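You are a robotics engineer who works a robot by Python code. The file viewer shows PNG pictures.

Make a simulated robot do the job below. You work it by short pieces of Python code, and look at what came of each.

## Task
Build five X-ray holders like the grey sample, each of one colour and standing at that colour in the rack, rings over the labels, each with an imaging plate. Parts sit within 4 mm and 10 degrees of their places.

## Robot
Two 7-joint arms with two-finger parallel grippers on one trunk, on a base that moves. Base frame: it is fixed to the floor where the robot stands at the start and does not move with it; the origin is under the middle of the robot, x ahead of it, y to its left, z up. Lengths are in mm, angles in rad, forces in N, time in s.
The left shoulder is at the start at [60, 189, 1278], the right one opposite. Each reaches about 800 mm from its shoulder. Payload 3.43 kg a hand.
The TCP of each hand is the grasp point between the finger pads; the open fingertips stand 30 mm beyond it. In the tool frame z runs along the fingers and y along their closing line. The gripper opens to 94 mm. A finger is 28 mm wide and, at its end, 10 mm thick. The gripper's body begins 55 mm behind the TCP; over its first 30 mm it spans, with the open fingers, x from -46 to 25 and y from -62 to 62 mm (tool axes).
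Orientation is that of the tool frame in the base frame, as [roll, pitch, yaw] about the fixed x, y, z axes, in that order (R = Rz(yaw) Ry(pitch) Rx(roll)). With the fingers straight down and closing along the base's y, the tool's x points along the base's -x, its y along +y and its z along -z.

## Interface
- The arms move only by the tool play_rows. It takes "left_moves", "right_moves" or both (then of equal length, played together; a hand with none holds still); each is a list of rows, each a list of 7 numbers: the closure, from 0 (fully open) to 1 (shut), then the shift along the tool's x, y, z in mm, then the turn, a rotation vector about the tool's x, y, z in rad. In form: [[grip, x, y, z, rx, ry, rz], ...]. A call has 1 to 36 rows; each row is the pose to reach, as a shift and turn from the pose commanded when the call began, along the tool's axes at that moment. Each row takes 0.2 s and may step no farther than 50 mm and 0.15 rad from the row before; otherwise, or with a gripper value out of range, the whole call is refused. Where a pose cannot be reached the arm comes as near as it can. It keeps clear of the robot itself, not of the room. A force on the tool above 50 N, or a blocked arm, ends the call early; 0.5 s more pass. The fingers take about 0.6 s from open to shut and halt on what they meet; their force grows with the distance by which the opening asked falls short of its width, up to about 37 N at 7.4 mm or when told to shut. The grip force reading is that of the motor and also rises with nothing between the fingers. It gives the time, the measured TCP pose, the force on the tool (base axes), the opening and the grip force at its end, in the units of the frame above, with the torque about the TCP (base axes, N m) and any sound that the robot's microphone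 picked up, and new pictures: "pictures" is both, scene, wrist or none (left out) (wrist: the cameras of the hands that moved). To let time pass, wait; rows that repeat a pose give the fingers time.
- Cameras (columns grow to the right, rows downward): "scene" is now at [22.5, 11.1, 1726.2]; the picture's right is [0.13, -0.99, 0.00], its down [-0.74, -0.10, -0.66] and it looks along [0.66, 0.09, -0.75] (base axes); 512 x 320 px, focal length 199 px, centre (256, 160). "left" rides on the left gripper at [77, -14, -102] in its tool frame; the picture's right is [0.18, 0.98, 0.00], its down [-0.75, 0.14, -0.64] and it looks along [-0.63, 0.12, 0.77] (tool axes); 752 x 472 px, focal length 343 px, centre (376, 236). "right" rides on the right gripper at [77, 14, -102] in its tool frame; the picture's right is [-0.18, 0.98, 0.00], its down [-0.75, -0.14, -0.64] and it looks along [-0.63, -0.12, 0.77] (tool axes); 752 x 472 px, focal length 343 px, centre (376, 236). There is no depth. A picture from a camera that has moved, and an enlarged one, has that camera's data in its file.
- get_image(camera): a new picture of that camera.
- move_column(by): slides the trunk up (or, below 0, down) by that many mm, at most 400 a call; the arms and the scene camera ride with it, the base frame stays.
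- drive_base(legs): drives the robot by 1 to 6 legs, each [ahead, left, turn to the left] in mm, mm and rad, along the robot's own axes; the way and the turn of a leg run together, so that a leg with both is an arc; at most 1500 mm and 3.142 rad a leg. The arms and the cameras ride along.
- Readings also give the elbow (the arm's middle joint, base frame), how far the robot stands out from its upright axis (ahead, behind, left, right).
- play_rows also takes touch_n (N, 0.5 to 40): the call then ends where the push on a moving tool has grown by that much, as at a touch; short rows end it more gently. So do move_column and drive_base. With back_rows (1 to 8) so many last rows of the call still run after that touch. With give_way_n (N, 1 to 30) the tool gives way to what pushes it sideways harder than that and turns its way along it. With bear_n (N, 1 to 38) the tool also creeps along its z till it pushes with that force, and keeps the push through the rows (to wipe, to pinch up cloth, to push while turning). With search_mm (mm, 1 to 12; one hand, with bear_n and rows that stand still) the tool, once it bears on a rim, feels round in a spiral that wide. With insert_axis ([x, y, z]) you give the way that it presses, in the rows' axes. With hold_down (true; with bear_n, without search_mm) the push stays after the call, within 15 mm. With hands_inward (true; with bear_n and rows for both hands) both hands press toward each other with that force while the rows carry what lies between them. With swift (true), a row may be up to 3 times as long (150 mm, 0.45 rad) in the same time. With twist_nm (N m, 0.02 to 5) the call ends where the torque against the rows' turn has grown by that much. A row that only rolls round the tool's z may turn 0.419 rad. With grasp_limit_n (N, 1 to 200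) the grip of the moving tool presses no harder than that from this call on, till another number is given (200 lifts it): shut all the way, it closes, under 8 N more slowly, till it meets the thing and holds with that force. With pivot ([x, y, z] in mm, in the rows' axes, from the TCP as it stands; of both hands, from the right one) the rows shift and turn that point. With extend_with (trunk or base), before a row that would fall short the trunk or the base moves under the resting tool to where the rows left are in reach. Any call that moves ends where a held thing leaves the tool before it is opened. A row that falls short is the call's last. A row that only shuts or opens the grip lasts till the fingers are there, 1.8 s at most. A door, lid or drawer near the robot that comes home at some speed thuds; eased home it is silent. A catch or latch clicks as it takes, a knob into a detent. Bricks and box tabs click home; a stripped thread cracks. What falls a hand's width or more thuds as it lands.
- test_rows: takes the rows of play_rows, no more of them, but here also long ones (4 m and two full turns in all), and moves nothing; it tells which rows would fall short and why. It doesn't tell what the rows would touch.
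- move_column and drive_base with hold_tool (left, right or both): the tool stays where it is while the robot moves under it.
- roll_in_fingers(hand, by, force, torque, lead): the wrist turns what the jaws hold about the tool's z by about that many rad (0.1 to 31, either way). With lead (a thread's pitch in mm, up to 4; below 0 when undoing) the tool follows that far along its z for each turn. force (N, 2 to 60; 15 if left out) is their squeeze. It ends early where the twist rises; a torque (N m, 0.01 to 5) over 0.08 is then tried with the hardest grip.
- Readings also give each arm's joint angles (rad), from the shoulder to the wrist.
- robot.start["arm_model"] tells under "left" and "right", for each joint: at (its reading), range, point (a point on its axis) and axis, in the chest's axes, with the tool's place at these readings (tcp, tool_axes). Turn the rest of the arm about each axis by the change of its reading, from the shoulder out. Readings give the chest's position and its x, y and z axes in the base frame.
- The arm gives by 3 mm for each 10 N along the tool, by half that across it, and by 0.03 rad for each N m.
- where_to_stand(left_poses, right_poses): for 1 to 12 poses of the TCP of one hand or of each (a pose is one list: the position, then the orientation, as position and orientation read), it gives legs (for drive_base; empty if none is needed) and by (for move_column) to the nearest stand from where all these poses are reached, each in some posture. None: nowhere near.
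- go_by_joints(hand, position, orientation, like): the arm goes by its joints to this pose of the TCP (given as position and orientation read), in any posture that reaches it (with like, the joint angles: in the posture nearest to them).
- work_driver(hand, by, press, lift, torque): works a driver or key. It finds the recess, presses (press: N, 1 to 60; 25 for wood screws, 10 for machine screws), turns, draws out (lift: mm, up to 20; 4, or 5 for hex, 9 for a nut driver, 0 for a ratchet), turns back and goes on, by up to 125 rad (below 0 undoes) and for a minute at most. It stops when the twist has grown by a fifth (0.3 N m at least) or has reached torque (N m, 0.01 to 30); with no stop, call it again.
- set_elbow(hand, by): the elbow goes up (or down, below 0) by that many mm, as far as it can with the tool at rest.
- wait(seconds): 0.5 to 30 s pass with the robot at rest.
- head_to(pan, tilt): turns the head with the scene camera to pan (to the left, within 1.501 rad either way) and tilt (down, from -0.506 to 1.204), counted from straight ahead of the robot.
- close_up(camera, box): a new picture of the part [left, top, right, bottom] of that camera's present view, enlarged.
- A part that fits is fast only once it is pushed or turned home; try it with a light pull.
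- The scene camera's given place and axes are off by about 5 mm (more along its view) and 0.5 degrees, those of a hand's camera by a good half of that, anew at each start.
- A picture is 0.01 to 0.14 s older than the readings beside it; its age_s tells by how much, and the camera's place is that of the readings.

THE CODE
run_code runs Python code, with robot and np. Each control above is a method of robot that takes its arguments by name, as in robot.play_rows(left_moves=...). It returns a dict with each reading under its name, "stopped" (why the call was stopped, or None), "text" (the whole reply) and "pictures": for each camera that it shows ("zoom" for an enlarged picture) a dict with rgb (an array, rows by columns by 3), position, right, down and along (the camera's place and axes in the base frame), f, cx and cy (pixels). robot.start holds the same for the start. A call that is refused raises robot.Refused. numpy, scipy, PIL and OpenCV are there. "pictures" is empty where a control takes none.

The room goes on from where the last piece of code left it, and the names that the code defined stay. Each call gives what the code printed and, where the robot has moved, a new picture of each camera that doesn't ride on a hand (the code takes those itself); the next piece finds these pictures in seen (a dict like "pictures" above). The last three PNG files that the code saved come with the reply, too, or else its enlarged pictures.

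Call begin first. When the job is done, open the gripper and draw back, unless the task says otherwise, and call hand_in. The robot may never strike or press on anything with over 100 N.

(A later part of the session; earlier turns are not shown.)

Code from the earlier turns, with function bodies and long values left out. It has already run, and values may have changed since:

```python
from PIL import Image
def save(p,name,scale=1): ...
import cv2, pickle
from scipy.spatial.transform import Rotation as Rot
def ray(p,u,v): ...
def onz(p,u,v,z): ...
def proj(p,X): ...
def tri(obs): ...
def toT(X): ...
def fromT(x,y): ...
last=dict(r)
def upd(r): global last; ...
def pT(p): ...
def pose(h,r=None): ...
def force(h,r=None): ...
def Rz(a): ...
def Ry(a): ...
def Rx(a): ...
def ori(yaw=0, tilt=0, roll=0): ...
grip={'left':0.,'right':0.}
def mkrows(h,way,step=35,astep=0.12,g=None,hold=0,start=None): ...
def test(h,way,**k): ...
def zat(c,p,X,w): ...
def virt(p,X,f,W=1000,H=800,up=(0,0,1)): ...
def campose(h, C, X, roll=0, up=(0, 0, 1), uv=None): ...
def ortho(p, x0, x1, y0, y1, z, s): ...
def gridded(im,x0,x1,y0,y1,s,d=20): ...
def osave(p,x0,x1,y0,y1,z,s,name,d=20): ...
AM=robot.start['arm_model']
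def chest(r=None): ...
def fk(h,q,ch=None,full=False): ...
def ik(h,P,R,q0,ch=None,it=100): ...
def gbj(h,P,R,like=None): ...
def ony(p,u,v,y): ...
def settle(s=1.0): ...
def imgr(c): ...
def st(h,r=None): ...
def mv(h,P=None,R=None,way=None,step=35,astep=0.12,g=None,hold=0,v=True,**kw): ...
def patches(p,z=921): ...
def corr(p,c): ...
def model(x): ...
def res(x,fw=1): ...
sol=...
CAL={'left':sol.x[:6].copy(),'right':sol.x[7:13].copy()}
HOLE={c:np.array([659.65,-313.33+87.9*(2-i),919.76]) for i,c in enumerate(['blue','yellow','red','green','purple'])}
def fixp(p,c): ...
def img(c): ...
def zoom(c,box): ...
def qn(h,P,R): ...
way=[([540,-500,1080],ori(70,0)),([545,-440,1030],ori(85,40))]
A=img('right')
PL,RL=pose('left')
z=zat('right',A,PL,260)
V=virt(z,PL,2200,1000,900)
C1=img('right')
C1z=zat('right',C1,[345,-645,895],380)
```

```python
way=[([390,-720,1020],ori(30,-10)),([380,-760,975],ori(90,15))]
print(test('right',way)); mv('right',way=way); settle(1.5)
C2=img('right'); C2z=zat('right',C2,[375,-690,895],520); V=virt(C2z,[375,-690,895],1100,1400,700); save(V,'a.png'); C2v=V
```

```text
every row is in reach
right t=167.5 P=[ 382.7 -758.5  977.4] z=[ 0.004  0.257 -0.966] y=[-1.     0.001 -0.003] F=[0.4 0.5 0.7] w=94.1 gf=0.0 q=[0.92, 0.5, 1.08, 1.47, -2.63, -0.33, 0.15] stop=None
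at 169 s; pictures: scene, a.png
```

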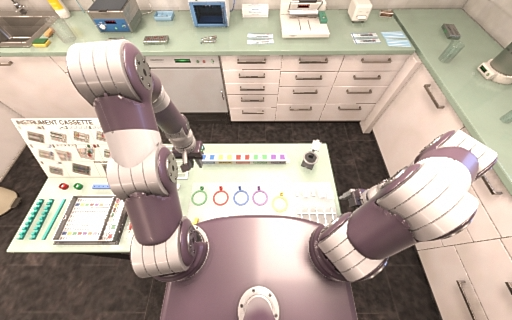

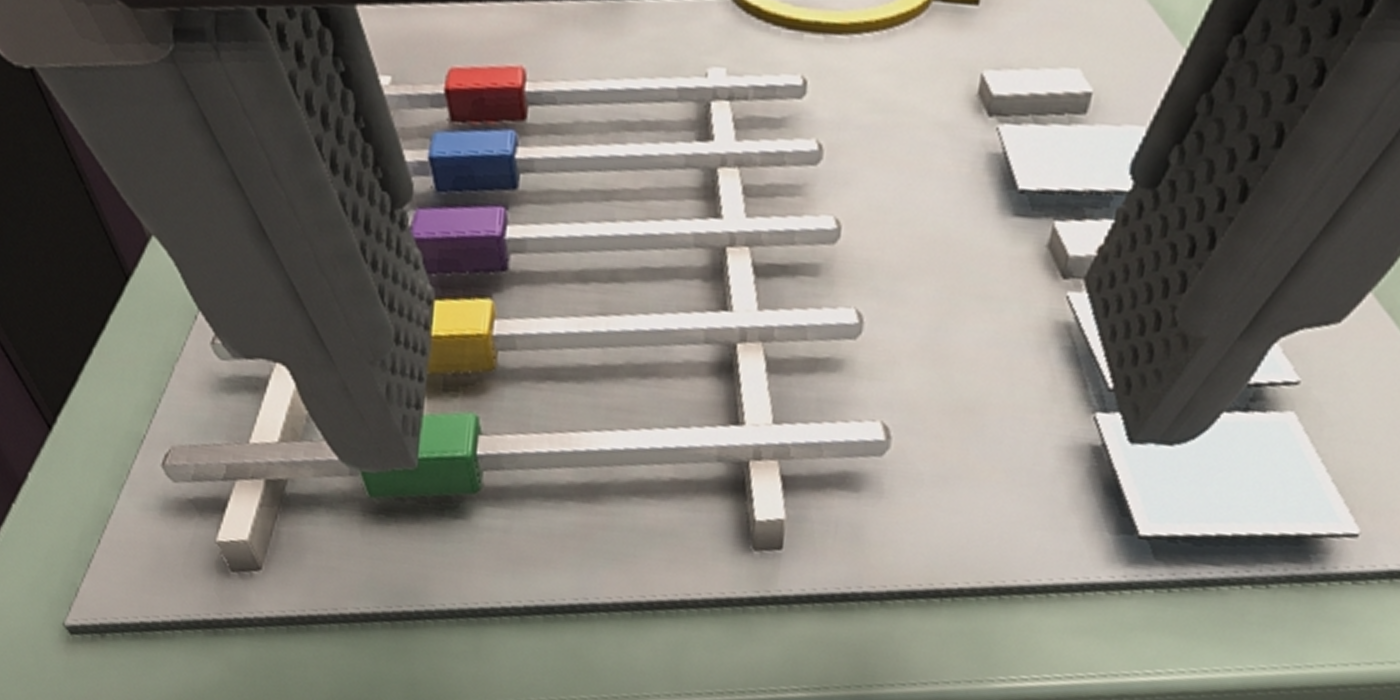

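```python
def o2p(p,u,v,x1,y1,z,s): return (p,)+tuple(proj(p,[x1-v/s,y1-u/s,z]))
o=lambda u,v:o2p(C1z,u,v,430,-560,895,6)
print('rail end top near corner',tri([o(1044,837),(V,257,541)]),tri([o(1044,871),(V,219,542)]))
print('green rod tip',tri([o(953,115),(V,889,438)]),tri([o(954,958),(V,164,464)]))
print('purple rod tip',tri([o(540,116),(V,840,229)]))
print('red rod tip',tri([o(129,116),(V,806,86)]))
print('purple collar top',tri([o(577,604),(V,507,233)]),tri([o(507,604),(V,502,207)]))
print('mat corner',tri([o(1075,1005),(V,67,625)]))
print('plate corners',[onz(V,u,v,893) for u,v in[(1140,534),(1358,533),(1295,412),(1095,414)]])
z=zoom('right',[0,0,1,1] ) if False else None
z=zat('right',C2,[478,-730,890],150); save(virt(z,[478,-730,890],3500,1200,600),'a.png')
```

```text
rail end top near corner (array([ 290.89 , -734.683,  892.721]), [[1.2, 3.1], [-6.8, -0.9]]) (array([ 284.641, -734.758,  892.784]), [[0.7, 1.7], [-3.8, -0.5]])
green rod tip (array([ 410.609, -718.336,  896.34 ]), [[0.0, -0.3], [0.6, -0.0]]) (array([ 271.27 , -718.457,  896.287]), [[0.4, 0.9], [-1.8, -0.3]])
purple rod tip (array([ 410.563, -649.903,  896.039]), [[-0.0, -0.0], [0.1, -0.0]])
red rod tip (array([ 410.458, -581.686,  896.152]), [[-0.0, -0.3], [0.4, -0.0]])
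purple collar top (array([ 331.454, -655.375,  901.76 ]), [[0.3, 1.6], [-2.5, -0.4]]) (array([ 330.24 , -644.097,  900.915]), [[-0.2, -1.2], [1.8, 0.3]])
mat corner (array([ 257.146, -744.354,  882.596]), [[0.7, 1.6], [-3.7, -0.4]])
plate corners [array([ 453.153, -741.041,  893.   ]), array([ 493.072, -742.664,  893.   ]), array([ 495.168, -712.004,  893.   ]), array([ 454.345, -710.674,  893.   ])]
at 169 s; pictures: a.png
```

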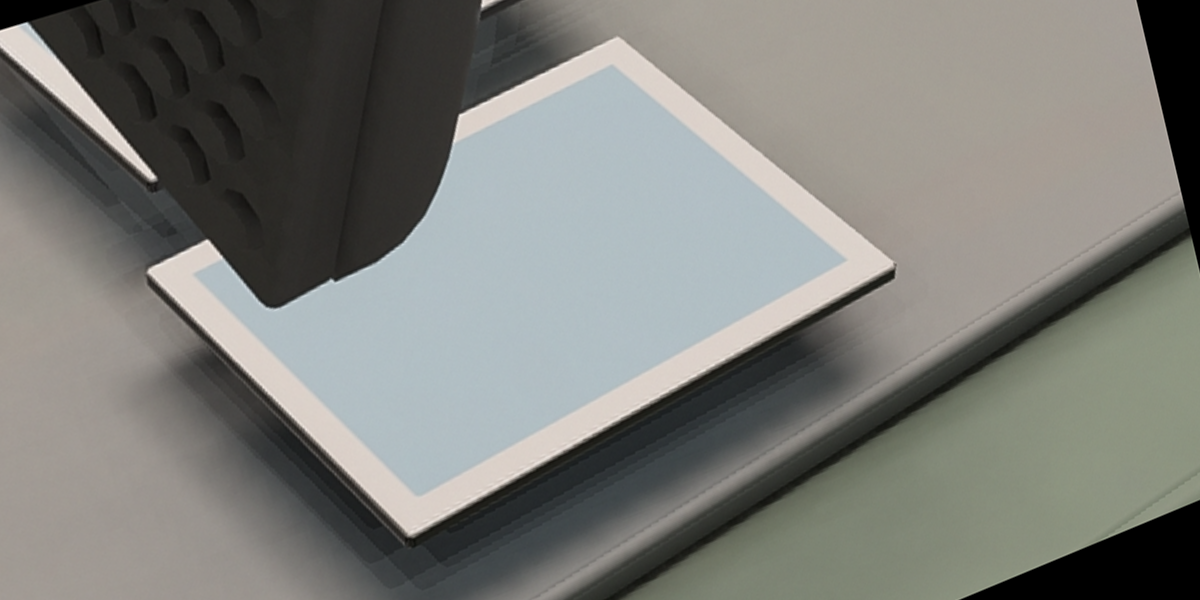

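```python
mv('right',way=[([400,-740,1060],ori(40,-5)),([500,-660,1140],ori(0,0))])
gbj('right',[560,-650,1150],ori(0,0),qn('right',[560,-650,1150],ori(0,0)))
mv('right',[600,-650,1140],ori(0,0));settle(1.5)
A=img('right'); XS=[645,-645,1055]; z=zat('right',A,XS,130); save(virt(z,XS,2500,1000,700),'a.png'); SP=z
mv('left',[390,-215,1000],ori(0,-20),g=0); settle(1.5)
A=img('left'); zs=[zat('left',A,X,100) for X in([388,-172,886],[390,-260,886])]; D1=A; D1z=zs
Image.fromarray(np.hstack([z['rgb'] for z in zs])).save('b.png')
```

```text
right t=172.5 P=[ 501.  -660.9 1139.3] z=[-0.004  0.002 -1.   ] y=[-0.01   1.     0.002] F=[-0.9 -0.5  0.6] w=94.1 gf=0.0 q=[0.28, 0.69, -0.28, 2.43, 0.0, 0.3, -0.28] stop=None
right t=174.0 P=[ 560.  -649.6 1148.7] z=[-0.    -0.001 -1.   ] y=[ 0.     1.    -0.001] F=[-1.3 -0.6  1.1] w=94.1 gf=0.2 q=[0.2, 0.78, -0.36, 2.24, 0.0, 0.48, -0.2] stop=None [0.204, 0.775, -0.356, 2.244, 0.002, 0.478, -0.199]
right t=174.9 P=[ 601.3 -648.8 1140.8] z=[-0.002 -0.001 -1.   ] y=[ 0.     1.    -0.001] F=[ 0.5  1.  -0.1] w=94.1 gf=0.1 q=[0.18, 0.87, -0.37, 2.08, 0.0, 0.57, -0.18] stop=None
left t=178.0 P=[ 388.3 -219.5  999.4] z=[-0.341 -0.003 -0.94 ] y=[-0.002  1.    -0.002] F=[-1.   0.   1.2] w=94.1 gf=0.1 q=[-0.07, 1.05, -0.02, 2.38, 0.25, 0.09, -0.19] stop=None
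at 179 s; pictures: scene, a.png, b.png
```

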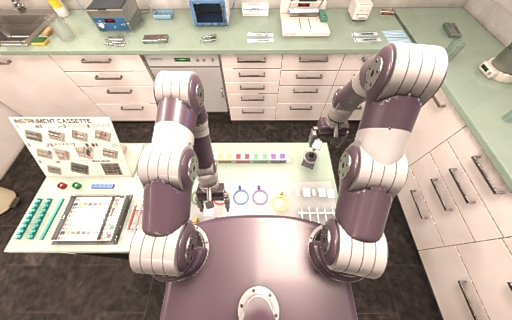

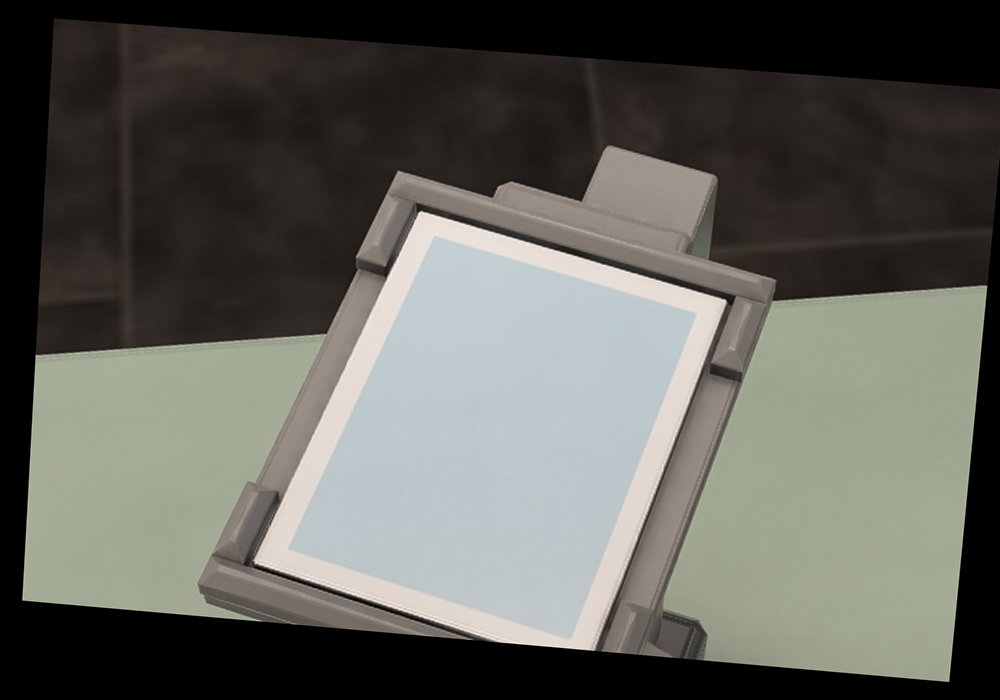

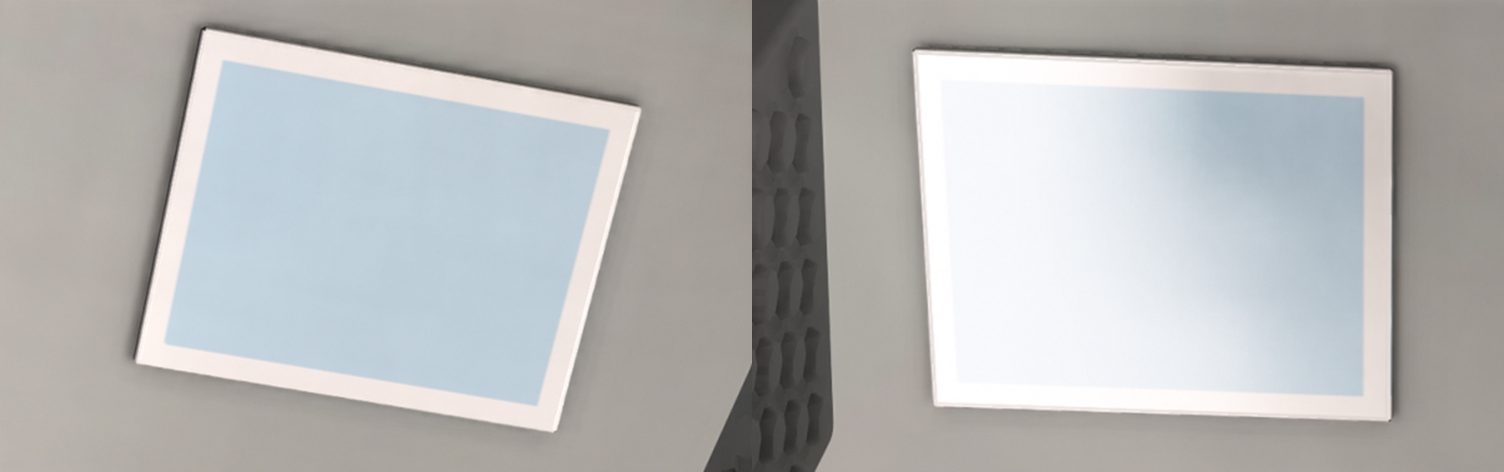

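```python
def G(w): return float(np.clip(1-w/93.5,0,1))
def goto(h,P,R=None,tol=0.35,n=3,g=None,v=True,**kw):
    for i in range(n):
        r=mv(h,P,R,g=g,v=False,**kw)
        if r['stopped']: return r
        settle(1.0 if i==0 else 0.6)
        Pm,Rm=pose(h)
        if np.linalg.norm(Pm-P)<tol and (R is None or Rot.from_matrix(Rm.T@R).magnitude()<0.004): break
    if v: print(st(h))
    return r
def rel(h,d,g=None,step=35,**kw):
    P,R=pose(h); return mv(h,P+np.array(d,float),R,g=g,step=step,**kw)
def setg(h,g,n=1,**kw):
    grip[h]=g; r=upd(robot.play_rows(**{h+'_moves':[[g,0,0,0,0,0,0]]*n},**kw)); print(st(h)); return r
RODY=dict(red=-581.7,blue=-615.8,purple=-650.0,yellow=-684.2,green=-718.4)
mv('left',[500,-150,1100],ori(0,0),v=False)
mv('right',way=[([480,-650,1100],ori(0,0)),([400,-650,1000],ori(0,-45))],g=G(22))
RP=ori(0,-45)
goto('right',np.array([341,RODY['purple'],945]),RP)
A=img('right'); z=zat('right',A,[320,-650,900],300); save(z,'a.png',1.5)
```

```text
right t=183.6 P=[ 398.7 -653.7 1000.9] z=[-0.711 -0.002 -0.703] y=[-0.005  1.     0.001] F=[-0.8 -0.6 -0.1] w=21.8 gf=0.1 q=[0.22, 1.26, -0.13, 2.0, -0.22, 0.8, -0.0] stop=None
right t=187.8 P=[ 341.2 -650.3  943.7] z=[-0.705 -0.001 -0.71 ] y=[-0.004  1.     0.003] F=[-0.4 -0.2 -0.2] w=21.8 gf=0.0 q=[0.25, 1.38, -0.03, 2.02, -0.33, 0.56, 0.1] stop=None
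at 188 s; pictures: scene, a.png
```

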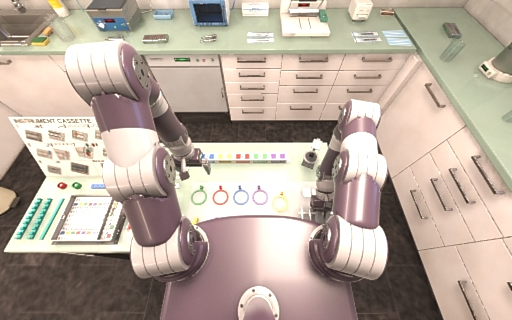

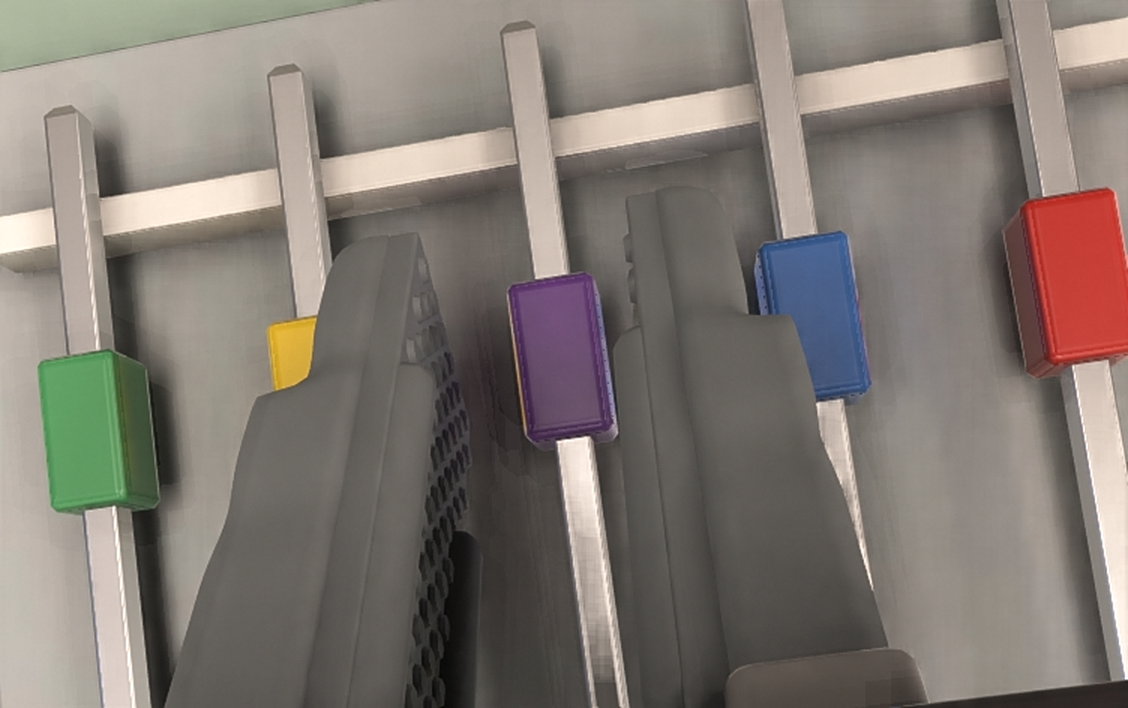

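```python
print(onz(z,517/1.5,22/1.5,896),onz(z,(510+590)/3,(288+272)/3,901.3),onz(z,(528+608)/3,(441+428)/3,901.3))
P,R=pose('right')
print([ (R.T@(ony(z,u/1.5,v/1.5,P[1]+s*10.9)-P)) for u,v,s in[(417,234,-1),(627,197,1)]])
r=mv('right',[341,-650,912],RP,step=4,touch_n=3)
settle(); print(st('right'))
```

```text
[ 270.62  -651.046  896.   ] [ 309.871 -650.649  901.3  ] [ 331.199 -650.914  901.3  ]
[array([ 16.68 , -10.793,  23.785]), array([-17.736,  10.921,  92.412])]
right t=190.2 P=[ 341.7 -650.4  915.5] z=[-0.707  0.    -0.707] y=[ 0.003  1.    -0.003] F=[ 0.6  0.6 -0.5] w=21.8 gf=0.1 q=[0.25, 1.47, -0.02, 1.92, -0.33, 0.56, 0.11] stop=stopped in row 8 (right hand): the force on the tool changed by as much as was asked; the commanded pose now lies on the row's line, as far along as the tool got
  | stopped in row 8 (right hand): the force on the tool changed by as much as was asked; the commanded pose now lies on the row's line, as far along as the tool got
right t=191.2 P=[ 341.5 -650.5  915.6] z=[-0.707  0.    -0.707] y=[ 0.003  1.    -0.003] F=[0.6 0.2 0.6] w=21.8 gf=0.2 q=[0.25, 1.47, -0.02, 1.92, -0.33, 0.56, 0.11] stop=None
at 191 s; pictures: scene
```

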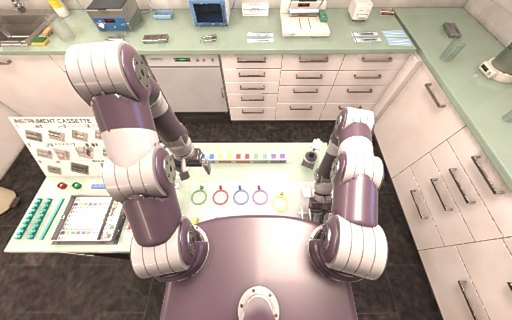

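```python
goto('right',np.array([341,-650.5,917]),RP,n=1)
setg('right',1.0,n=2); settle(0.6)
Pg,Rg=pose('right'); print(st('right'))
A=img('right'); z=zat('right',A,[320,-650,900],400); save(z,'a.png',1.5)
rel('right',[0,0,40],step=10); settle()
A=img('right'); z=zat('right',A,[320,-650,940],400); save(z,'b.png',1.5)
```

```text
right t=192.6 P=[ 342.2 -650.1  917.9] z=[-0.707  0.    -0.707] y=[ 0.003  1.    -0.003] F=[ 0.   0.1 -0.3] w=21.8 gf=0.0 q=[0.25, 1.46, -0.02, 1.93, -0.33, 0.56, 0.11] stop=None
right t=193.4 P=[ 340.  -649.6  917.5] z=[-0.709 -0.002 -0.705] y=[ 0.001  1.    -0.004] F=[-0.5  0.2  0.1] w=10.6 gf=37.2 q=[0.25, 1.46, -0.02, 1.93, -0.33, 0.56, 0.11] stop=None
right t=194.0 P=[ 340.  -649.6  917.4] z=[-0.709 -0.002 -0.705] y=[ 0.001  1.    -0.004] F=[-0.4 -0.3  0.7] w=10.6 gf=37.3 q=[0.25, 1.46, -0.02, 1.93, -0.33, 0.56, 0.11] stop=None
right t=195.2 P=[ 341.2 -649.3  958. ] z=[-0.709 -0.002 -0.705] y=[ 0.001  1.    -0.004] F=[ 0.4 -0.5  0.1] w=10.6 gf=37.4 q=[0.25, 1.33, -0.01, 2.05, -0.32, 0.57, 0.1] stop=None
at 196 s; pictures: scene, a.png, b.png
```

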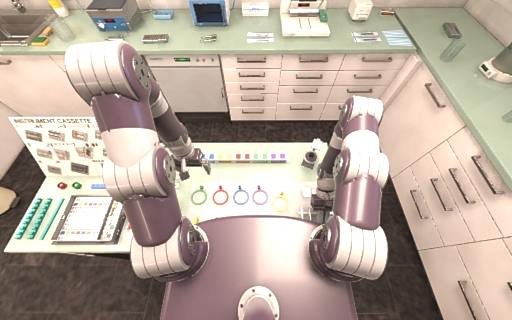

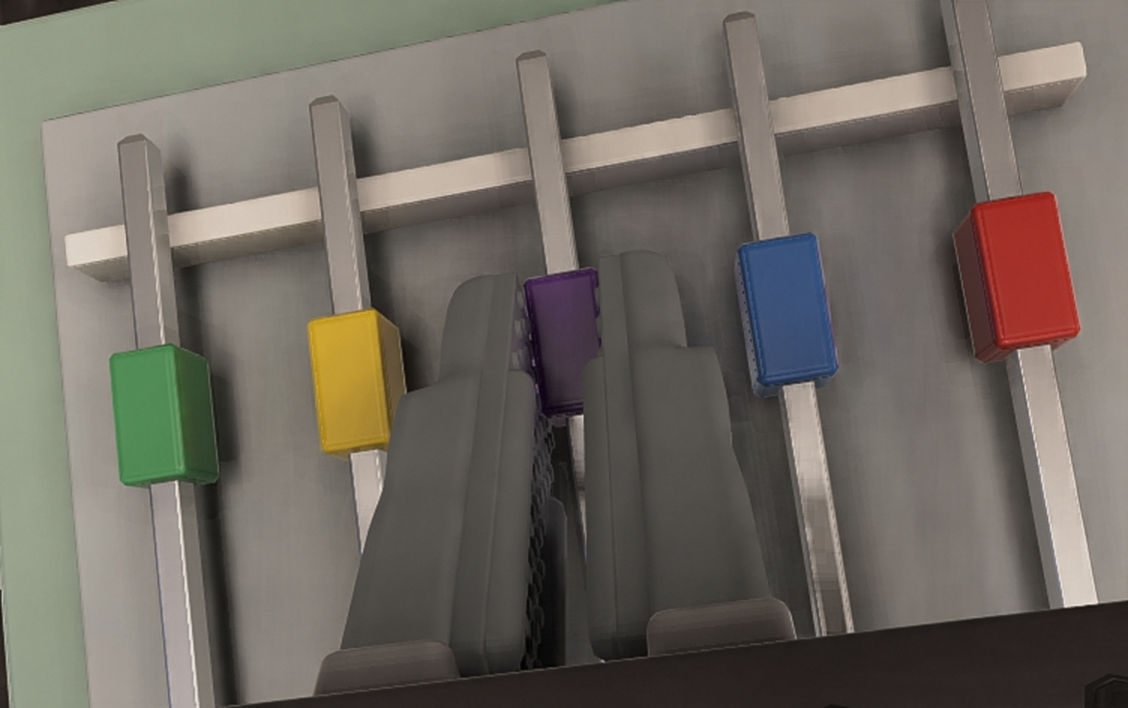

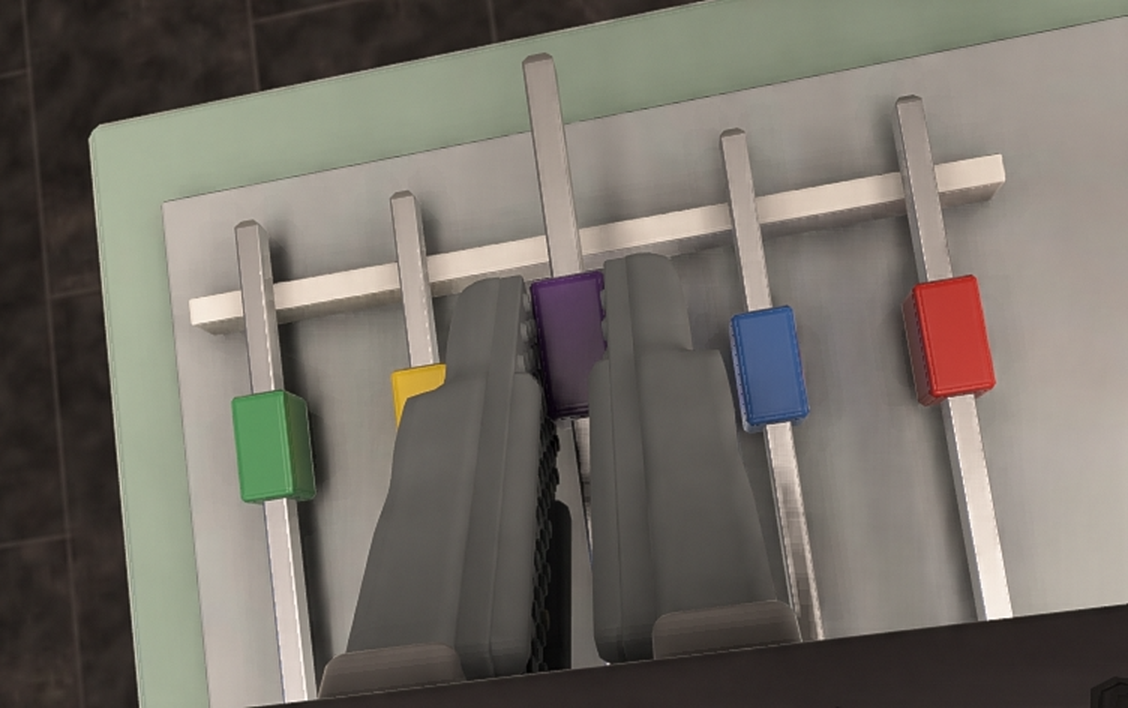

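```python
tip_t=Rg.T@(np.array([271,Pg[1],895.6])-Pg); tip_t[1]=0; print(tip_t)
RI=ori(0,45)
def above(c,hh): return HOLE[c]+[0,0,hh]-RI@tip_t
way=[([400,-600,1010],ori(0,-45)),([460,-578,1030],ori(0,0)),([490,-578,1030],ori(0,45))]
print(test('right',way+[(above('purple',30)-[80,0,0],RI),(above('purple',30),RI)]))
mv('right',way=way)
mv('right',way=[(above('purple',30)-[80,0,0],RI)])
goto('right',above('purple',15),RI,n=2)
way=[([600,-240,1060],ori(-60,10)),([640,-330,1000],ori(-85,30))]
print(test('left',way)); mv('left',way=way); settle(1.5)
def both(c,X,wr=200,wl=120,f=3000):
    A=img('right'); z1=zat('right',A,X,wr); B=img('left'); z2=zat('left',B,X,wl)
    return z1,z2
z1,z2=both('purple',HOLE['purple']+[0,0,25],260,260)
V1=virt(z1,HOLE['purple']+[0,0,20],1600,700,800);V2=virt(z2,HOLE['purple']+[0,0,20],2400,700,800)
Image.fromarray(np.hstack([V1['rgb'],V2['rgb']])).save('a.png'); print(st('right'))
```

```text
[33.228  0.    64.313]
every row is in reach
right t=200.2 P=[ 489.4 -575.5 1027.9] z=[ 0.705  0.002 -0.709] y=[-0.003  1.    -0.   ] F=[ 0.3 -0.6  0.1] w=10.6 gf=36.9 q=[-0.01, 1.01, 0.45, 2.41, 0.01, -1.51, 0.01] stop=None
right t=202.3 P=[ 560.2 -489.5 1020.9] z=[ 0.71   0.003 -0.705] y=[0.001 1.    0.005] F=[ 0.1  0.5 -0.5] w=10.6 gf=36.9 q=[-0.38, 1.0, 0.29, 2.23, 0.3, -1.15, 0.16] stop=None
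right t=205.8 P=[ 638.3 -488.4 1003.8] z=[ 0.71   0.001 -0.705] y=[0.002 1.    0.003] F=[-0.7 -0.4 -0.5] w=10.6 gf=36.7 q=[-0.29, 1.07, 0.19, 2.0, 0.26, -0.91, 0.05] stop=None
every row is in reach
left t=209.1 P=[ 638.5 -330.9  999.4] z=[ 0.044 -0.496 -0.867] y=[ 0.996  0.09  -0.001] F=[-0.   0.4  0.7] w=94.1 gf=0.0 q=[-0.07, 1.19, -0.04, 1.65, 1.16, 0.57, -2.49] stop=None
right t=210.6 P=[ 638.3 -488.8 1003.8] z=[ 0.71   0.002 -0.705] y=[0.001 1.    0.003] F=[ 0.4 -0.3 -0.6] w=10.6 gf=37.0 q=[-0.29, 1.07, 0.19, 2.0, 0.26, -0.92, 0.05] stop=None
at 211 s; pictures: scene, a.png
```

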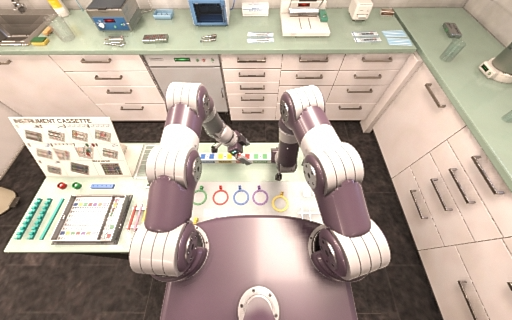

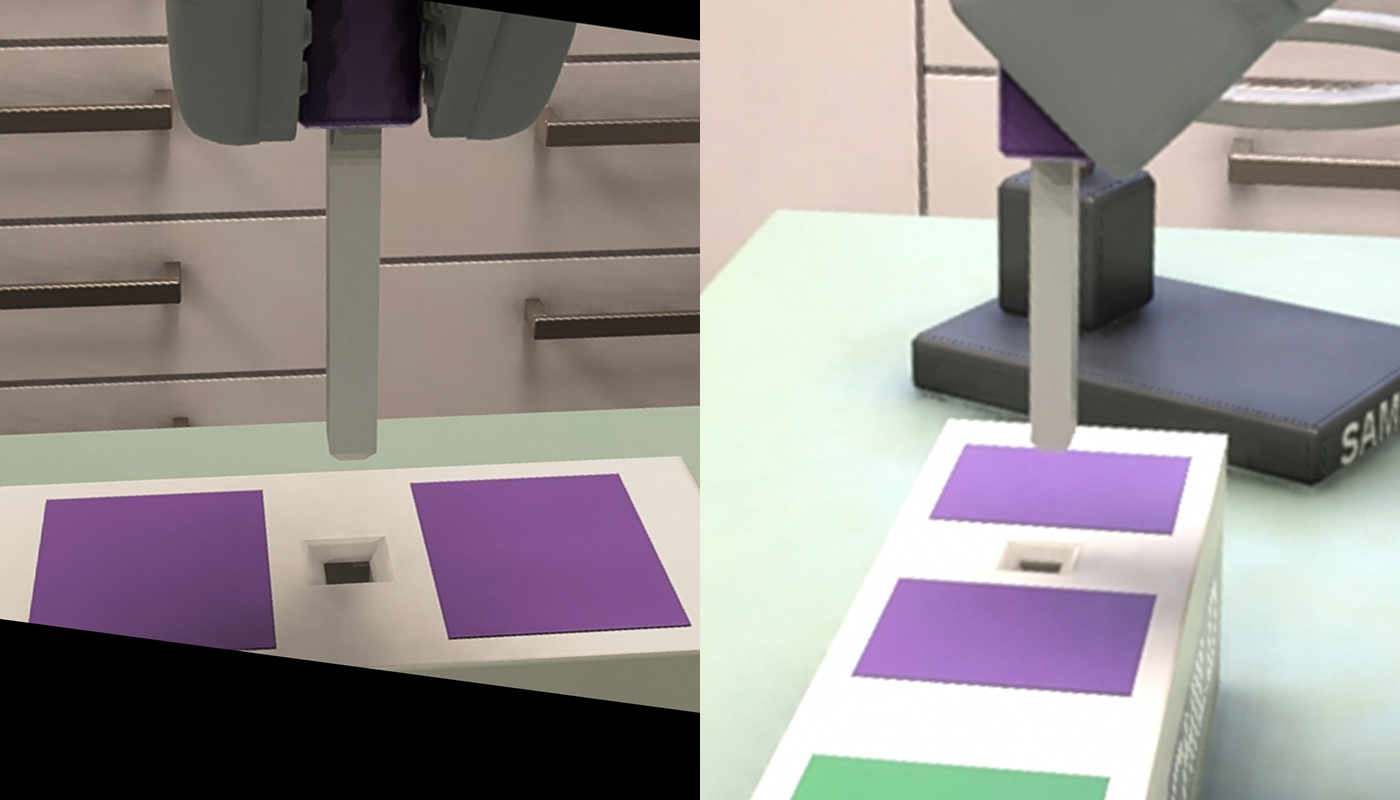

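```python
def mark(V,X,col=(255,0,0),s=14):
    u,v=proj(V,X); im=np.ascontiguousarray(V['rgb']); cv2.drawMarker(im,(int(round(u)),int(round(v))),col,0,s,1); V['rgb']=im
def look2(X,wr=200,wl=200,sc=12,W=700,H=700,marks=(),name='a.png',hs=('right','left')):
    Vs=[]
    for h,w in zip(hs,(wr,wl)):
        A=img(h); z=zat(h,A,X,w); V=virt(z,X,sc*np.linalg.norm(z['position']-X),W,H)
        for m in marks: mark(V,m)
        Vs.append(V)
    Image.fromarray(np.hstack([V['rgb'] for V in Vs])).save(name); return Vs
rel('right',[1.4,0.4,-12],step=6); settle(1.2); print(st('right'))
P,R=pose('right'); Vs=look2(HOLE['purple'],marks=[P+R@tip_t],sc=16)
```

```text
right t=211.5 P=[ 641.6 -487.7  992.2] z=[ 0.71   0.002 -0.705] y=[0.001 1.    0.003] F=[-1.1  0.2 -0.3] w=10.6 gf=37.2 q=[-0.3, 1.11, 0.19, 1.97, 0.27, -0.92, 0.05] stop=None
right t=212.7 P=[ 641.5 -487.7  992.4] z=[ 0.71   0.002 -0.705] y=[0.001 1.    0.003] F=[ 0.4  0.1 -0.3] w=10.6 gf=36.7 q=[-0.3, 1.11, 0.19, 1.97, 0.27, -0.92, 0.05] stop=None
at 213 s; pictures: scene, a.png
```

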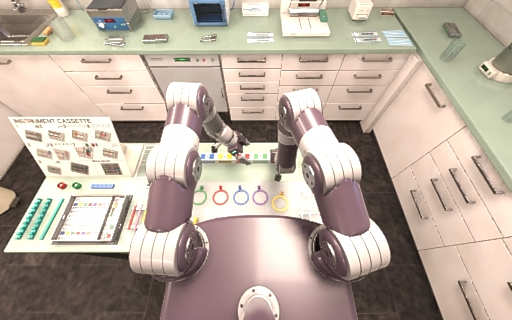

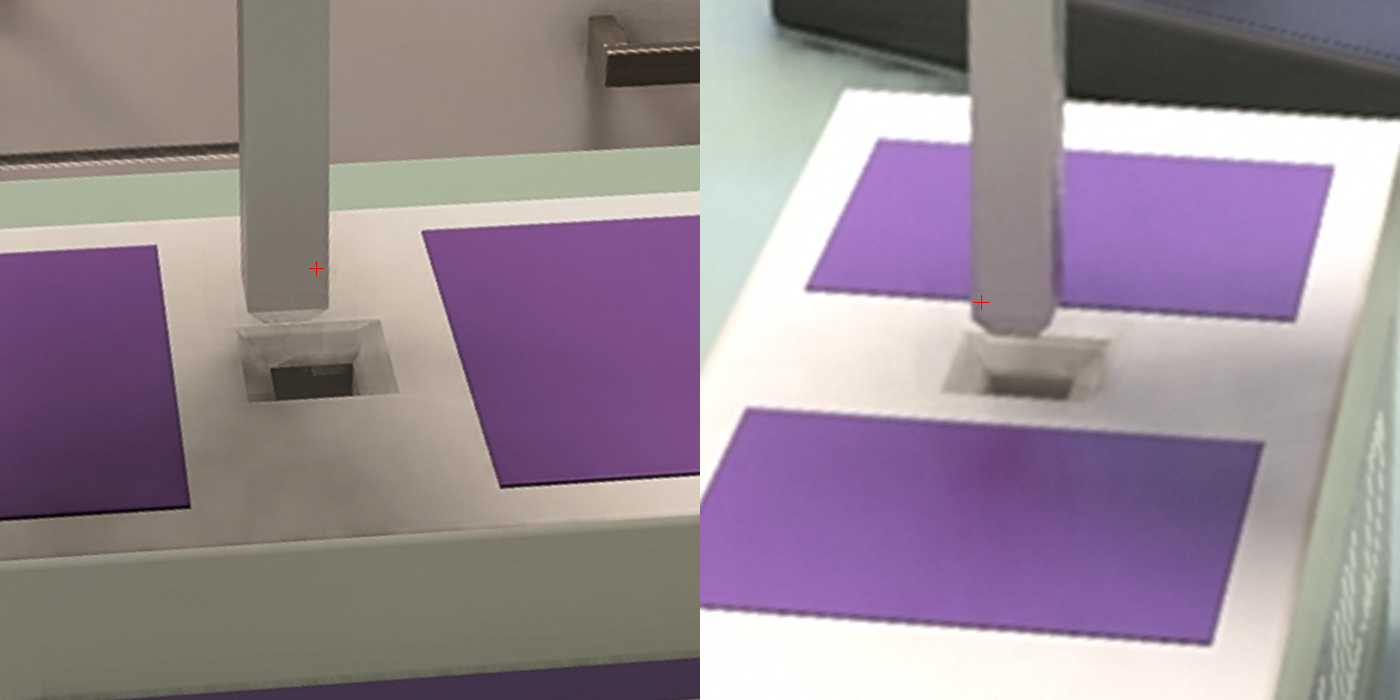

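```python
A=img('right'); X=HOLE['purple']; P,R=pose('right')
out=[]
for w in(None,200,260,400):
    z=A if w is None else zat('right',A,X,w)
    print(w,z['f'],z['cx'],z['cy'],R.T@(z['position']-P),R.T@z['along'],R.T@z['right'])
    V=virt(z,X,10*np.linalg.norm(z['position']-X),380,500); mark(V,P+R@tip_t); mark(V,X,(0,0,255)); out.append(V['rgb'])
Image.fromarray(np.hstack(out)).save('a.png')
```

```text
None 343.4 376.0 236.0 [  81.96    16.085 -102.534] [-0.635 -0.118  0.763] [-0.183  0.983  0.   ]
200 1286.4 454.7 831.6 [  81.96    16.085 -102.534] [-0.635 -0.118  0.763] [-0.183  0.983  0.   ]
260 993.2 436.7 682.6 [  81.96    16.085 -102.534] [-0.635 -0.118  0.763] [-0.183  0.983  0.   ]
400 645.6 415.5 443.7 [  81.96    16.085 -102.534] [-0.635 -0.118  0.763] [-0.183  0.983  0.   ]
at 213 s; pictures: a.png
```

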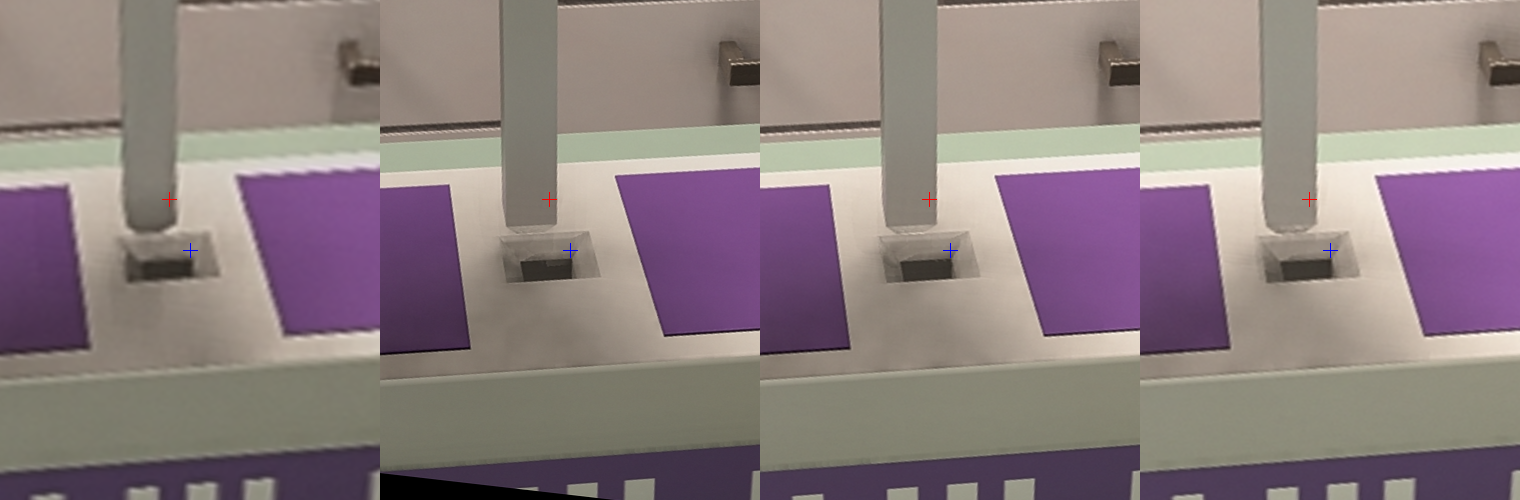

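```python
for i in range(5):
    settle(0.7); P,R=pose('right'); p=pT(robot.get_image(camera='right')['pictures']['right'])
    print(P,R.T@(p['position']-P),chest()[0],last['right_joint angles'])
```

```text
[ 641.559 -487.627  992.4  ] [  78.694   15.943 -102.894] [ 144.907 -389.563 1330.1  ] [-0.295, 1.11, 0.192, 1.969, 0.267, -0.916, 0.052]
[ 641.559 -487.627  992.4  ] [  78.694   15.943 -102.894] [ 144.907 -389.563 1330.1  ] [-0.295, 1.11, 0.192, 1.969, 0.267, -0.916, 0.052]
[ 641.606 -487.715  992.4  ] [  78.728   16.031 -102.927] [ 144.907 -389.563 1330.1  ] [-0.295, 1.11, 0.192, 1.969, 0.267, -0.916, 0.052]
[ 641.559 -487.627  992.4  ] [  78.694   15.943 -102.894] [ 144.907 -389.563 1330.1  ] [-0.295, 1.11, 0.192, 1.969, 0.267, -0.916, 0.052]
[ 641.606 -487.715  992.4  ] [  78.728   16.031 -102.927] [ 144.907 -389.563 1330.1  ] [-0.295, 1.11, 0.192, 1.969, 0.267, -0.916, 0.052]
at 216 s; pictures: scene
```

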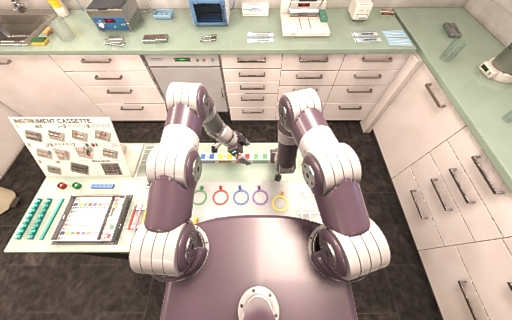

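```python
rel('right',[-0.8,-1.3,0],v=False); settle(0.8)
r=rel('right',[0,0,-14],step=2,touch_n=8); settle(0.8); print(st('right'))
Vs=look2(HOLE['purple']+[0,0,8],sc=16)
```

```text
right t=219.2 P=[ 640.3 -489.3  986. ] z=[ 0.71  -0.002 -0.704] y=[ 0.001  1.    -0.003] F=[-0.3 -0.3 -0.9] w=10.6 gf=37.5 q=[-0.3, 1.13, 0.2, 1.95, 0.27, -0.92, 0.05] stop=stopped in row 6 (right hand): the force on the tool changed by as much as was asked; the commanded pose now lies on the row's line, as far along as the tool got
  | stopped in row 6 (right hand): the force on the tool changed by as much as was asked; the commanded pose now lies on the row's line, as far along as the tool got
right t=220.0 P=[ 640.3 -489.1  986.1] z=[ 0.712 -0.007 -0.702] y=[ 0.004  1.    -0.006] F=[-0.  -1.8 -0.7] w=10.6 gf=37.2 q=[-0.3, 1.13, 0.2, 1.95, 0.28, -0.92, 0.04] stop=None
at 220 s; pictures: scene, a.png
```

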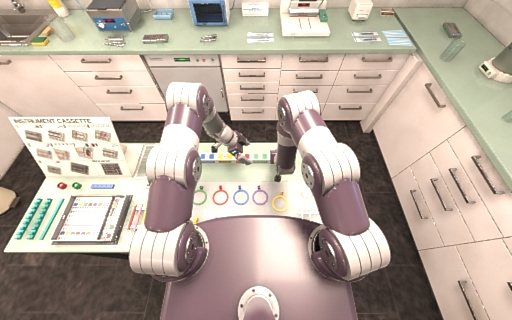

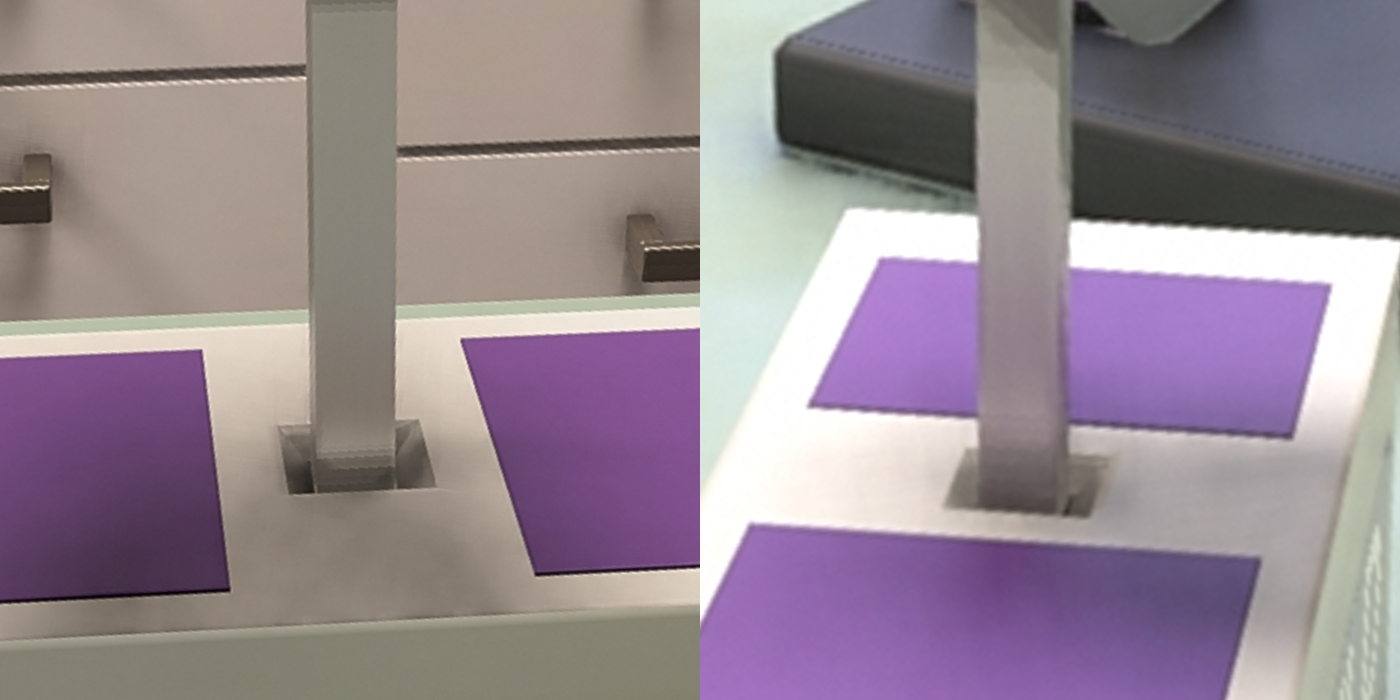

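```python
rel('right',[-0.3,-0.3,0],v=False)
for i in range(4):
    r=rel('right',[0,0,-3],step=1,hold=3,touch_n=15)
    if r['stopped']: break
print(last['right_torque'])
```

```text
right t=221.7 P=[ 639.5 -489.   982.4] z=[ 0.712 -0.009 -0.702] y=[ 0.006  1.    -0.007] F=[ 0.3 -2.5 -0.1] w=10.6 gf=36.7 q=[-0.3, 1.14, 0.2, 1.94, 0.28, -0.93, 0.04] stop=None
right t=223.1 P=[ 639.5 -489.2  979.4] z=[ 0.71  -0.002 -0.705] y=[-0.     1.    -0.003] F=[ 0.5 -0.4 -1.3] w=10.6 gf=37.2 q=[-0.3, 1.15, 0.2, 1.93, 0.27, -0.93, 0.05] stop=None
right t=224.5 P=[ 640.4 -489.4  977.1] z=[ 0.711 -0.007 -0.703] y=[ 0.005  1.    -0.005] F=[-0.3 -3.3  0.4] w=10.6 gf=37.0 q=[-0.3, 1.16, 0.2, 1.93, 0.28, -0.93, 0.05] stop=None
right t=225.9 P=[ 641.2 -487.7  973.3] z=[ 0.708 -0.006 -0.706] y=[ 0.003  1.    -0.005] F=[-1.4 -1.4 -0.2] w=10.6 gf=37.3 q=[-0.3, 1.17, 0.2, 1.92, 0.28, -0.92, 0.05] stop=None
[-0.12, -0.06, -0.04]
at 226 s; pictures: scene
```

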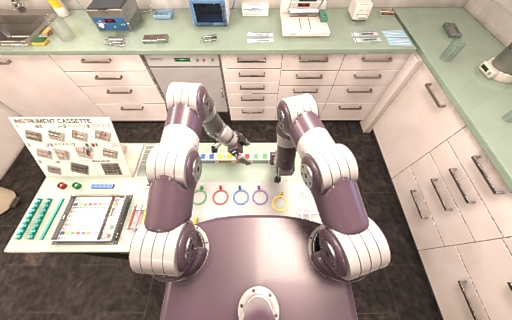

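```python
r=rel('right',[-0.2,-0.4,-26],step=2,touch_n=12); settle(0.8); print(st('right'))
Vs=look2(HOLE['purple']+[0,0,8],sc=12)
```

```text
right t=229.4 P=[ 640.  -489.2  953.9] z=[ 0.712 -0.004 -0.702] y=[ 0.001  1.    -0.004] F=[0.4 0.  2.3] w=10.6 gf=37.0 q=[-0.3, 1.23, 0.21, 1.86, 0.27, -0.94, 0.05] stop=stopped in row 14 (right hand): the force on the tool changed by as much as was asked; the commanded pose now lies on the row's line, as far along as the tool got
  | stopped in row 14 (right hand): the force on the tool changed by as much as was asked; the commanded pose now lies on the row's line, as far along as the tool got
right t=230.2 P=[ 640.  -489.2  953.9] z=[ 0.712 -0.005 -0.702] y=[ 0.003  1.    -0.004] F=[-0.8 -0.6  3.7] w=10.6 gf=36.8 q=[-0.3, 1.23, 0.21, 1.86, 0.27, -0.94, 0.05] stop=None
at 230 s; pictures: scene, a.png
```

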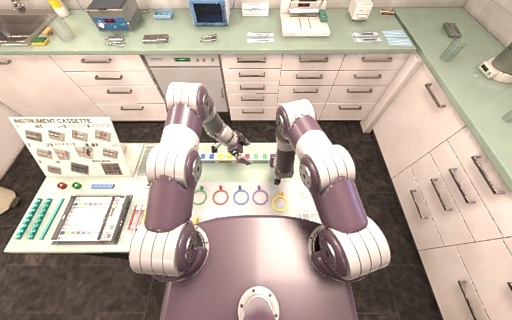

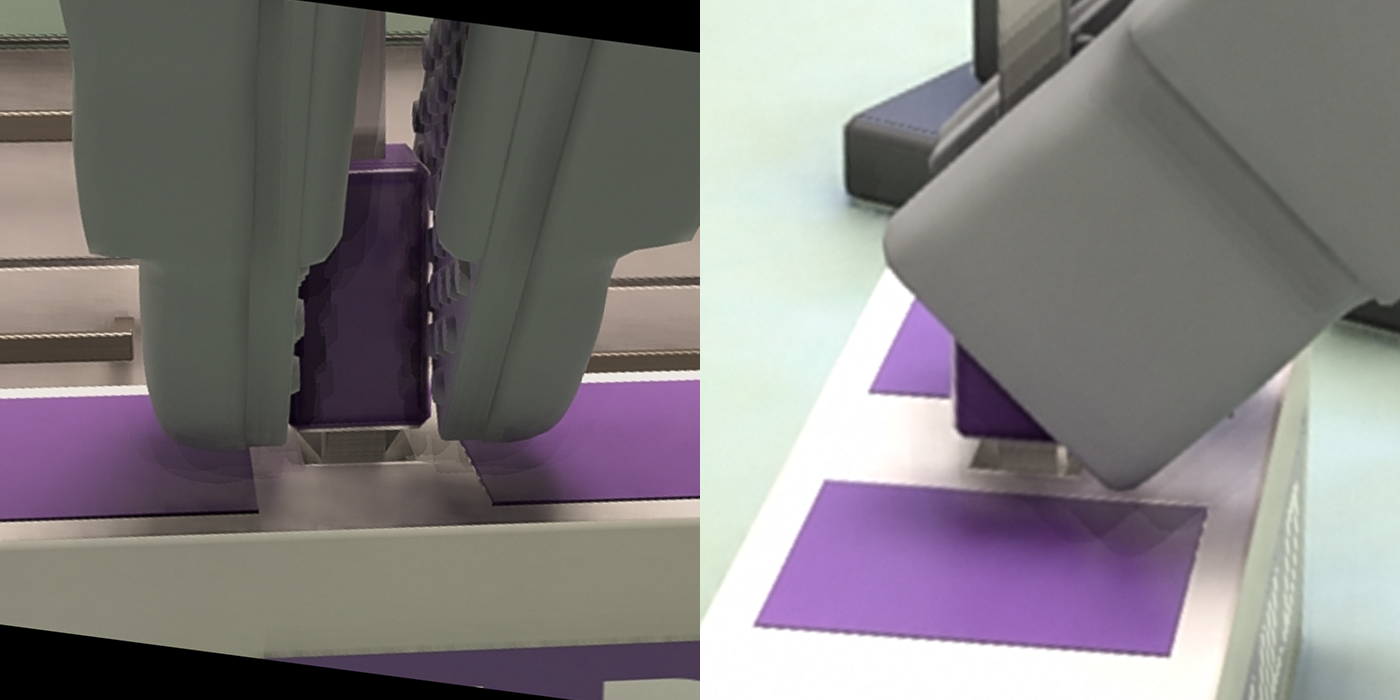

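```python
r=rel('right',[0,0,-3],step=1,hold=3)
r=rel('right',[0,0,-2],step=1,hold=3)
Vs=look2(HOLE['purple']+[0,0,8],sc=12)
r=rel('right',[0,0,5],step=2,hold=3)
```

```text
right t=231.4 P=[ 639.8 -489.4  953.8] z=[ 0.715 -0.002 -0.7  ] y=[0.004 1.    0.002] F=[ 0.9 -2.1  7.3] w=10.6 gf=36.7 q=[-0.3, 1.23, 0.22, 1.86, 0.27, -0.95, 0.06] stop=None
right t=232.5 P=[ 639.7 -489.3  953.7] z=[ 0.715 -0.    -0.699] y=[0.004 1.    0.004] F=[-1.2 -2.1 12.1] w=10.6 gf=37.3 q=[-0.3, 1.23, 0.22, 1.85, 0.27, -0.95, 0.06] stop=None
right t=233.8 P=[ 640.  -489.4  954. ] z=[ 0.71  -0.002 -0.705] y=[0.004 1.    0.002] F=[ 2.  -1.1 -0.2] w=10.6 gf=36.8 q=[-0.29, 1.22, 0.22, 1.86, 0.26, -0.94, 0.06] stop=None
at 234 s; pictures: scene, a.png
```

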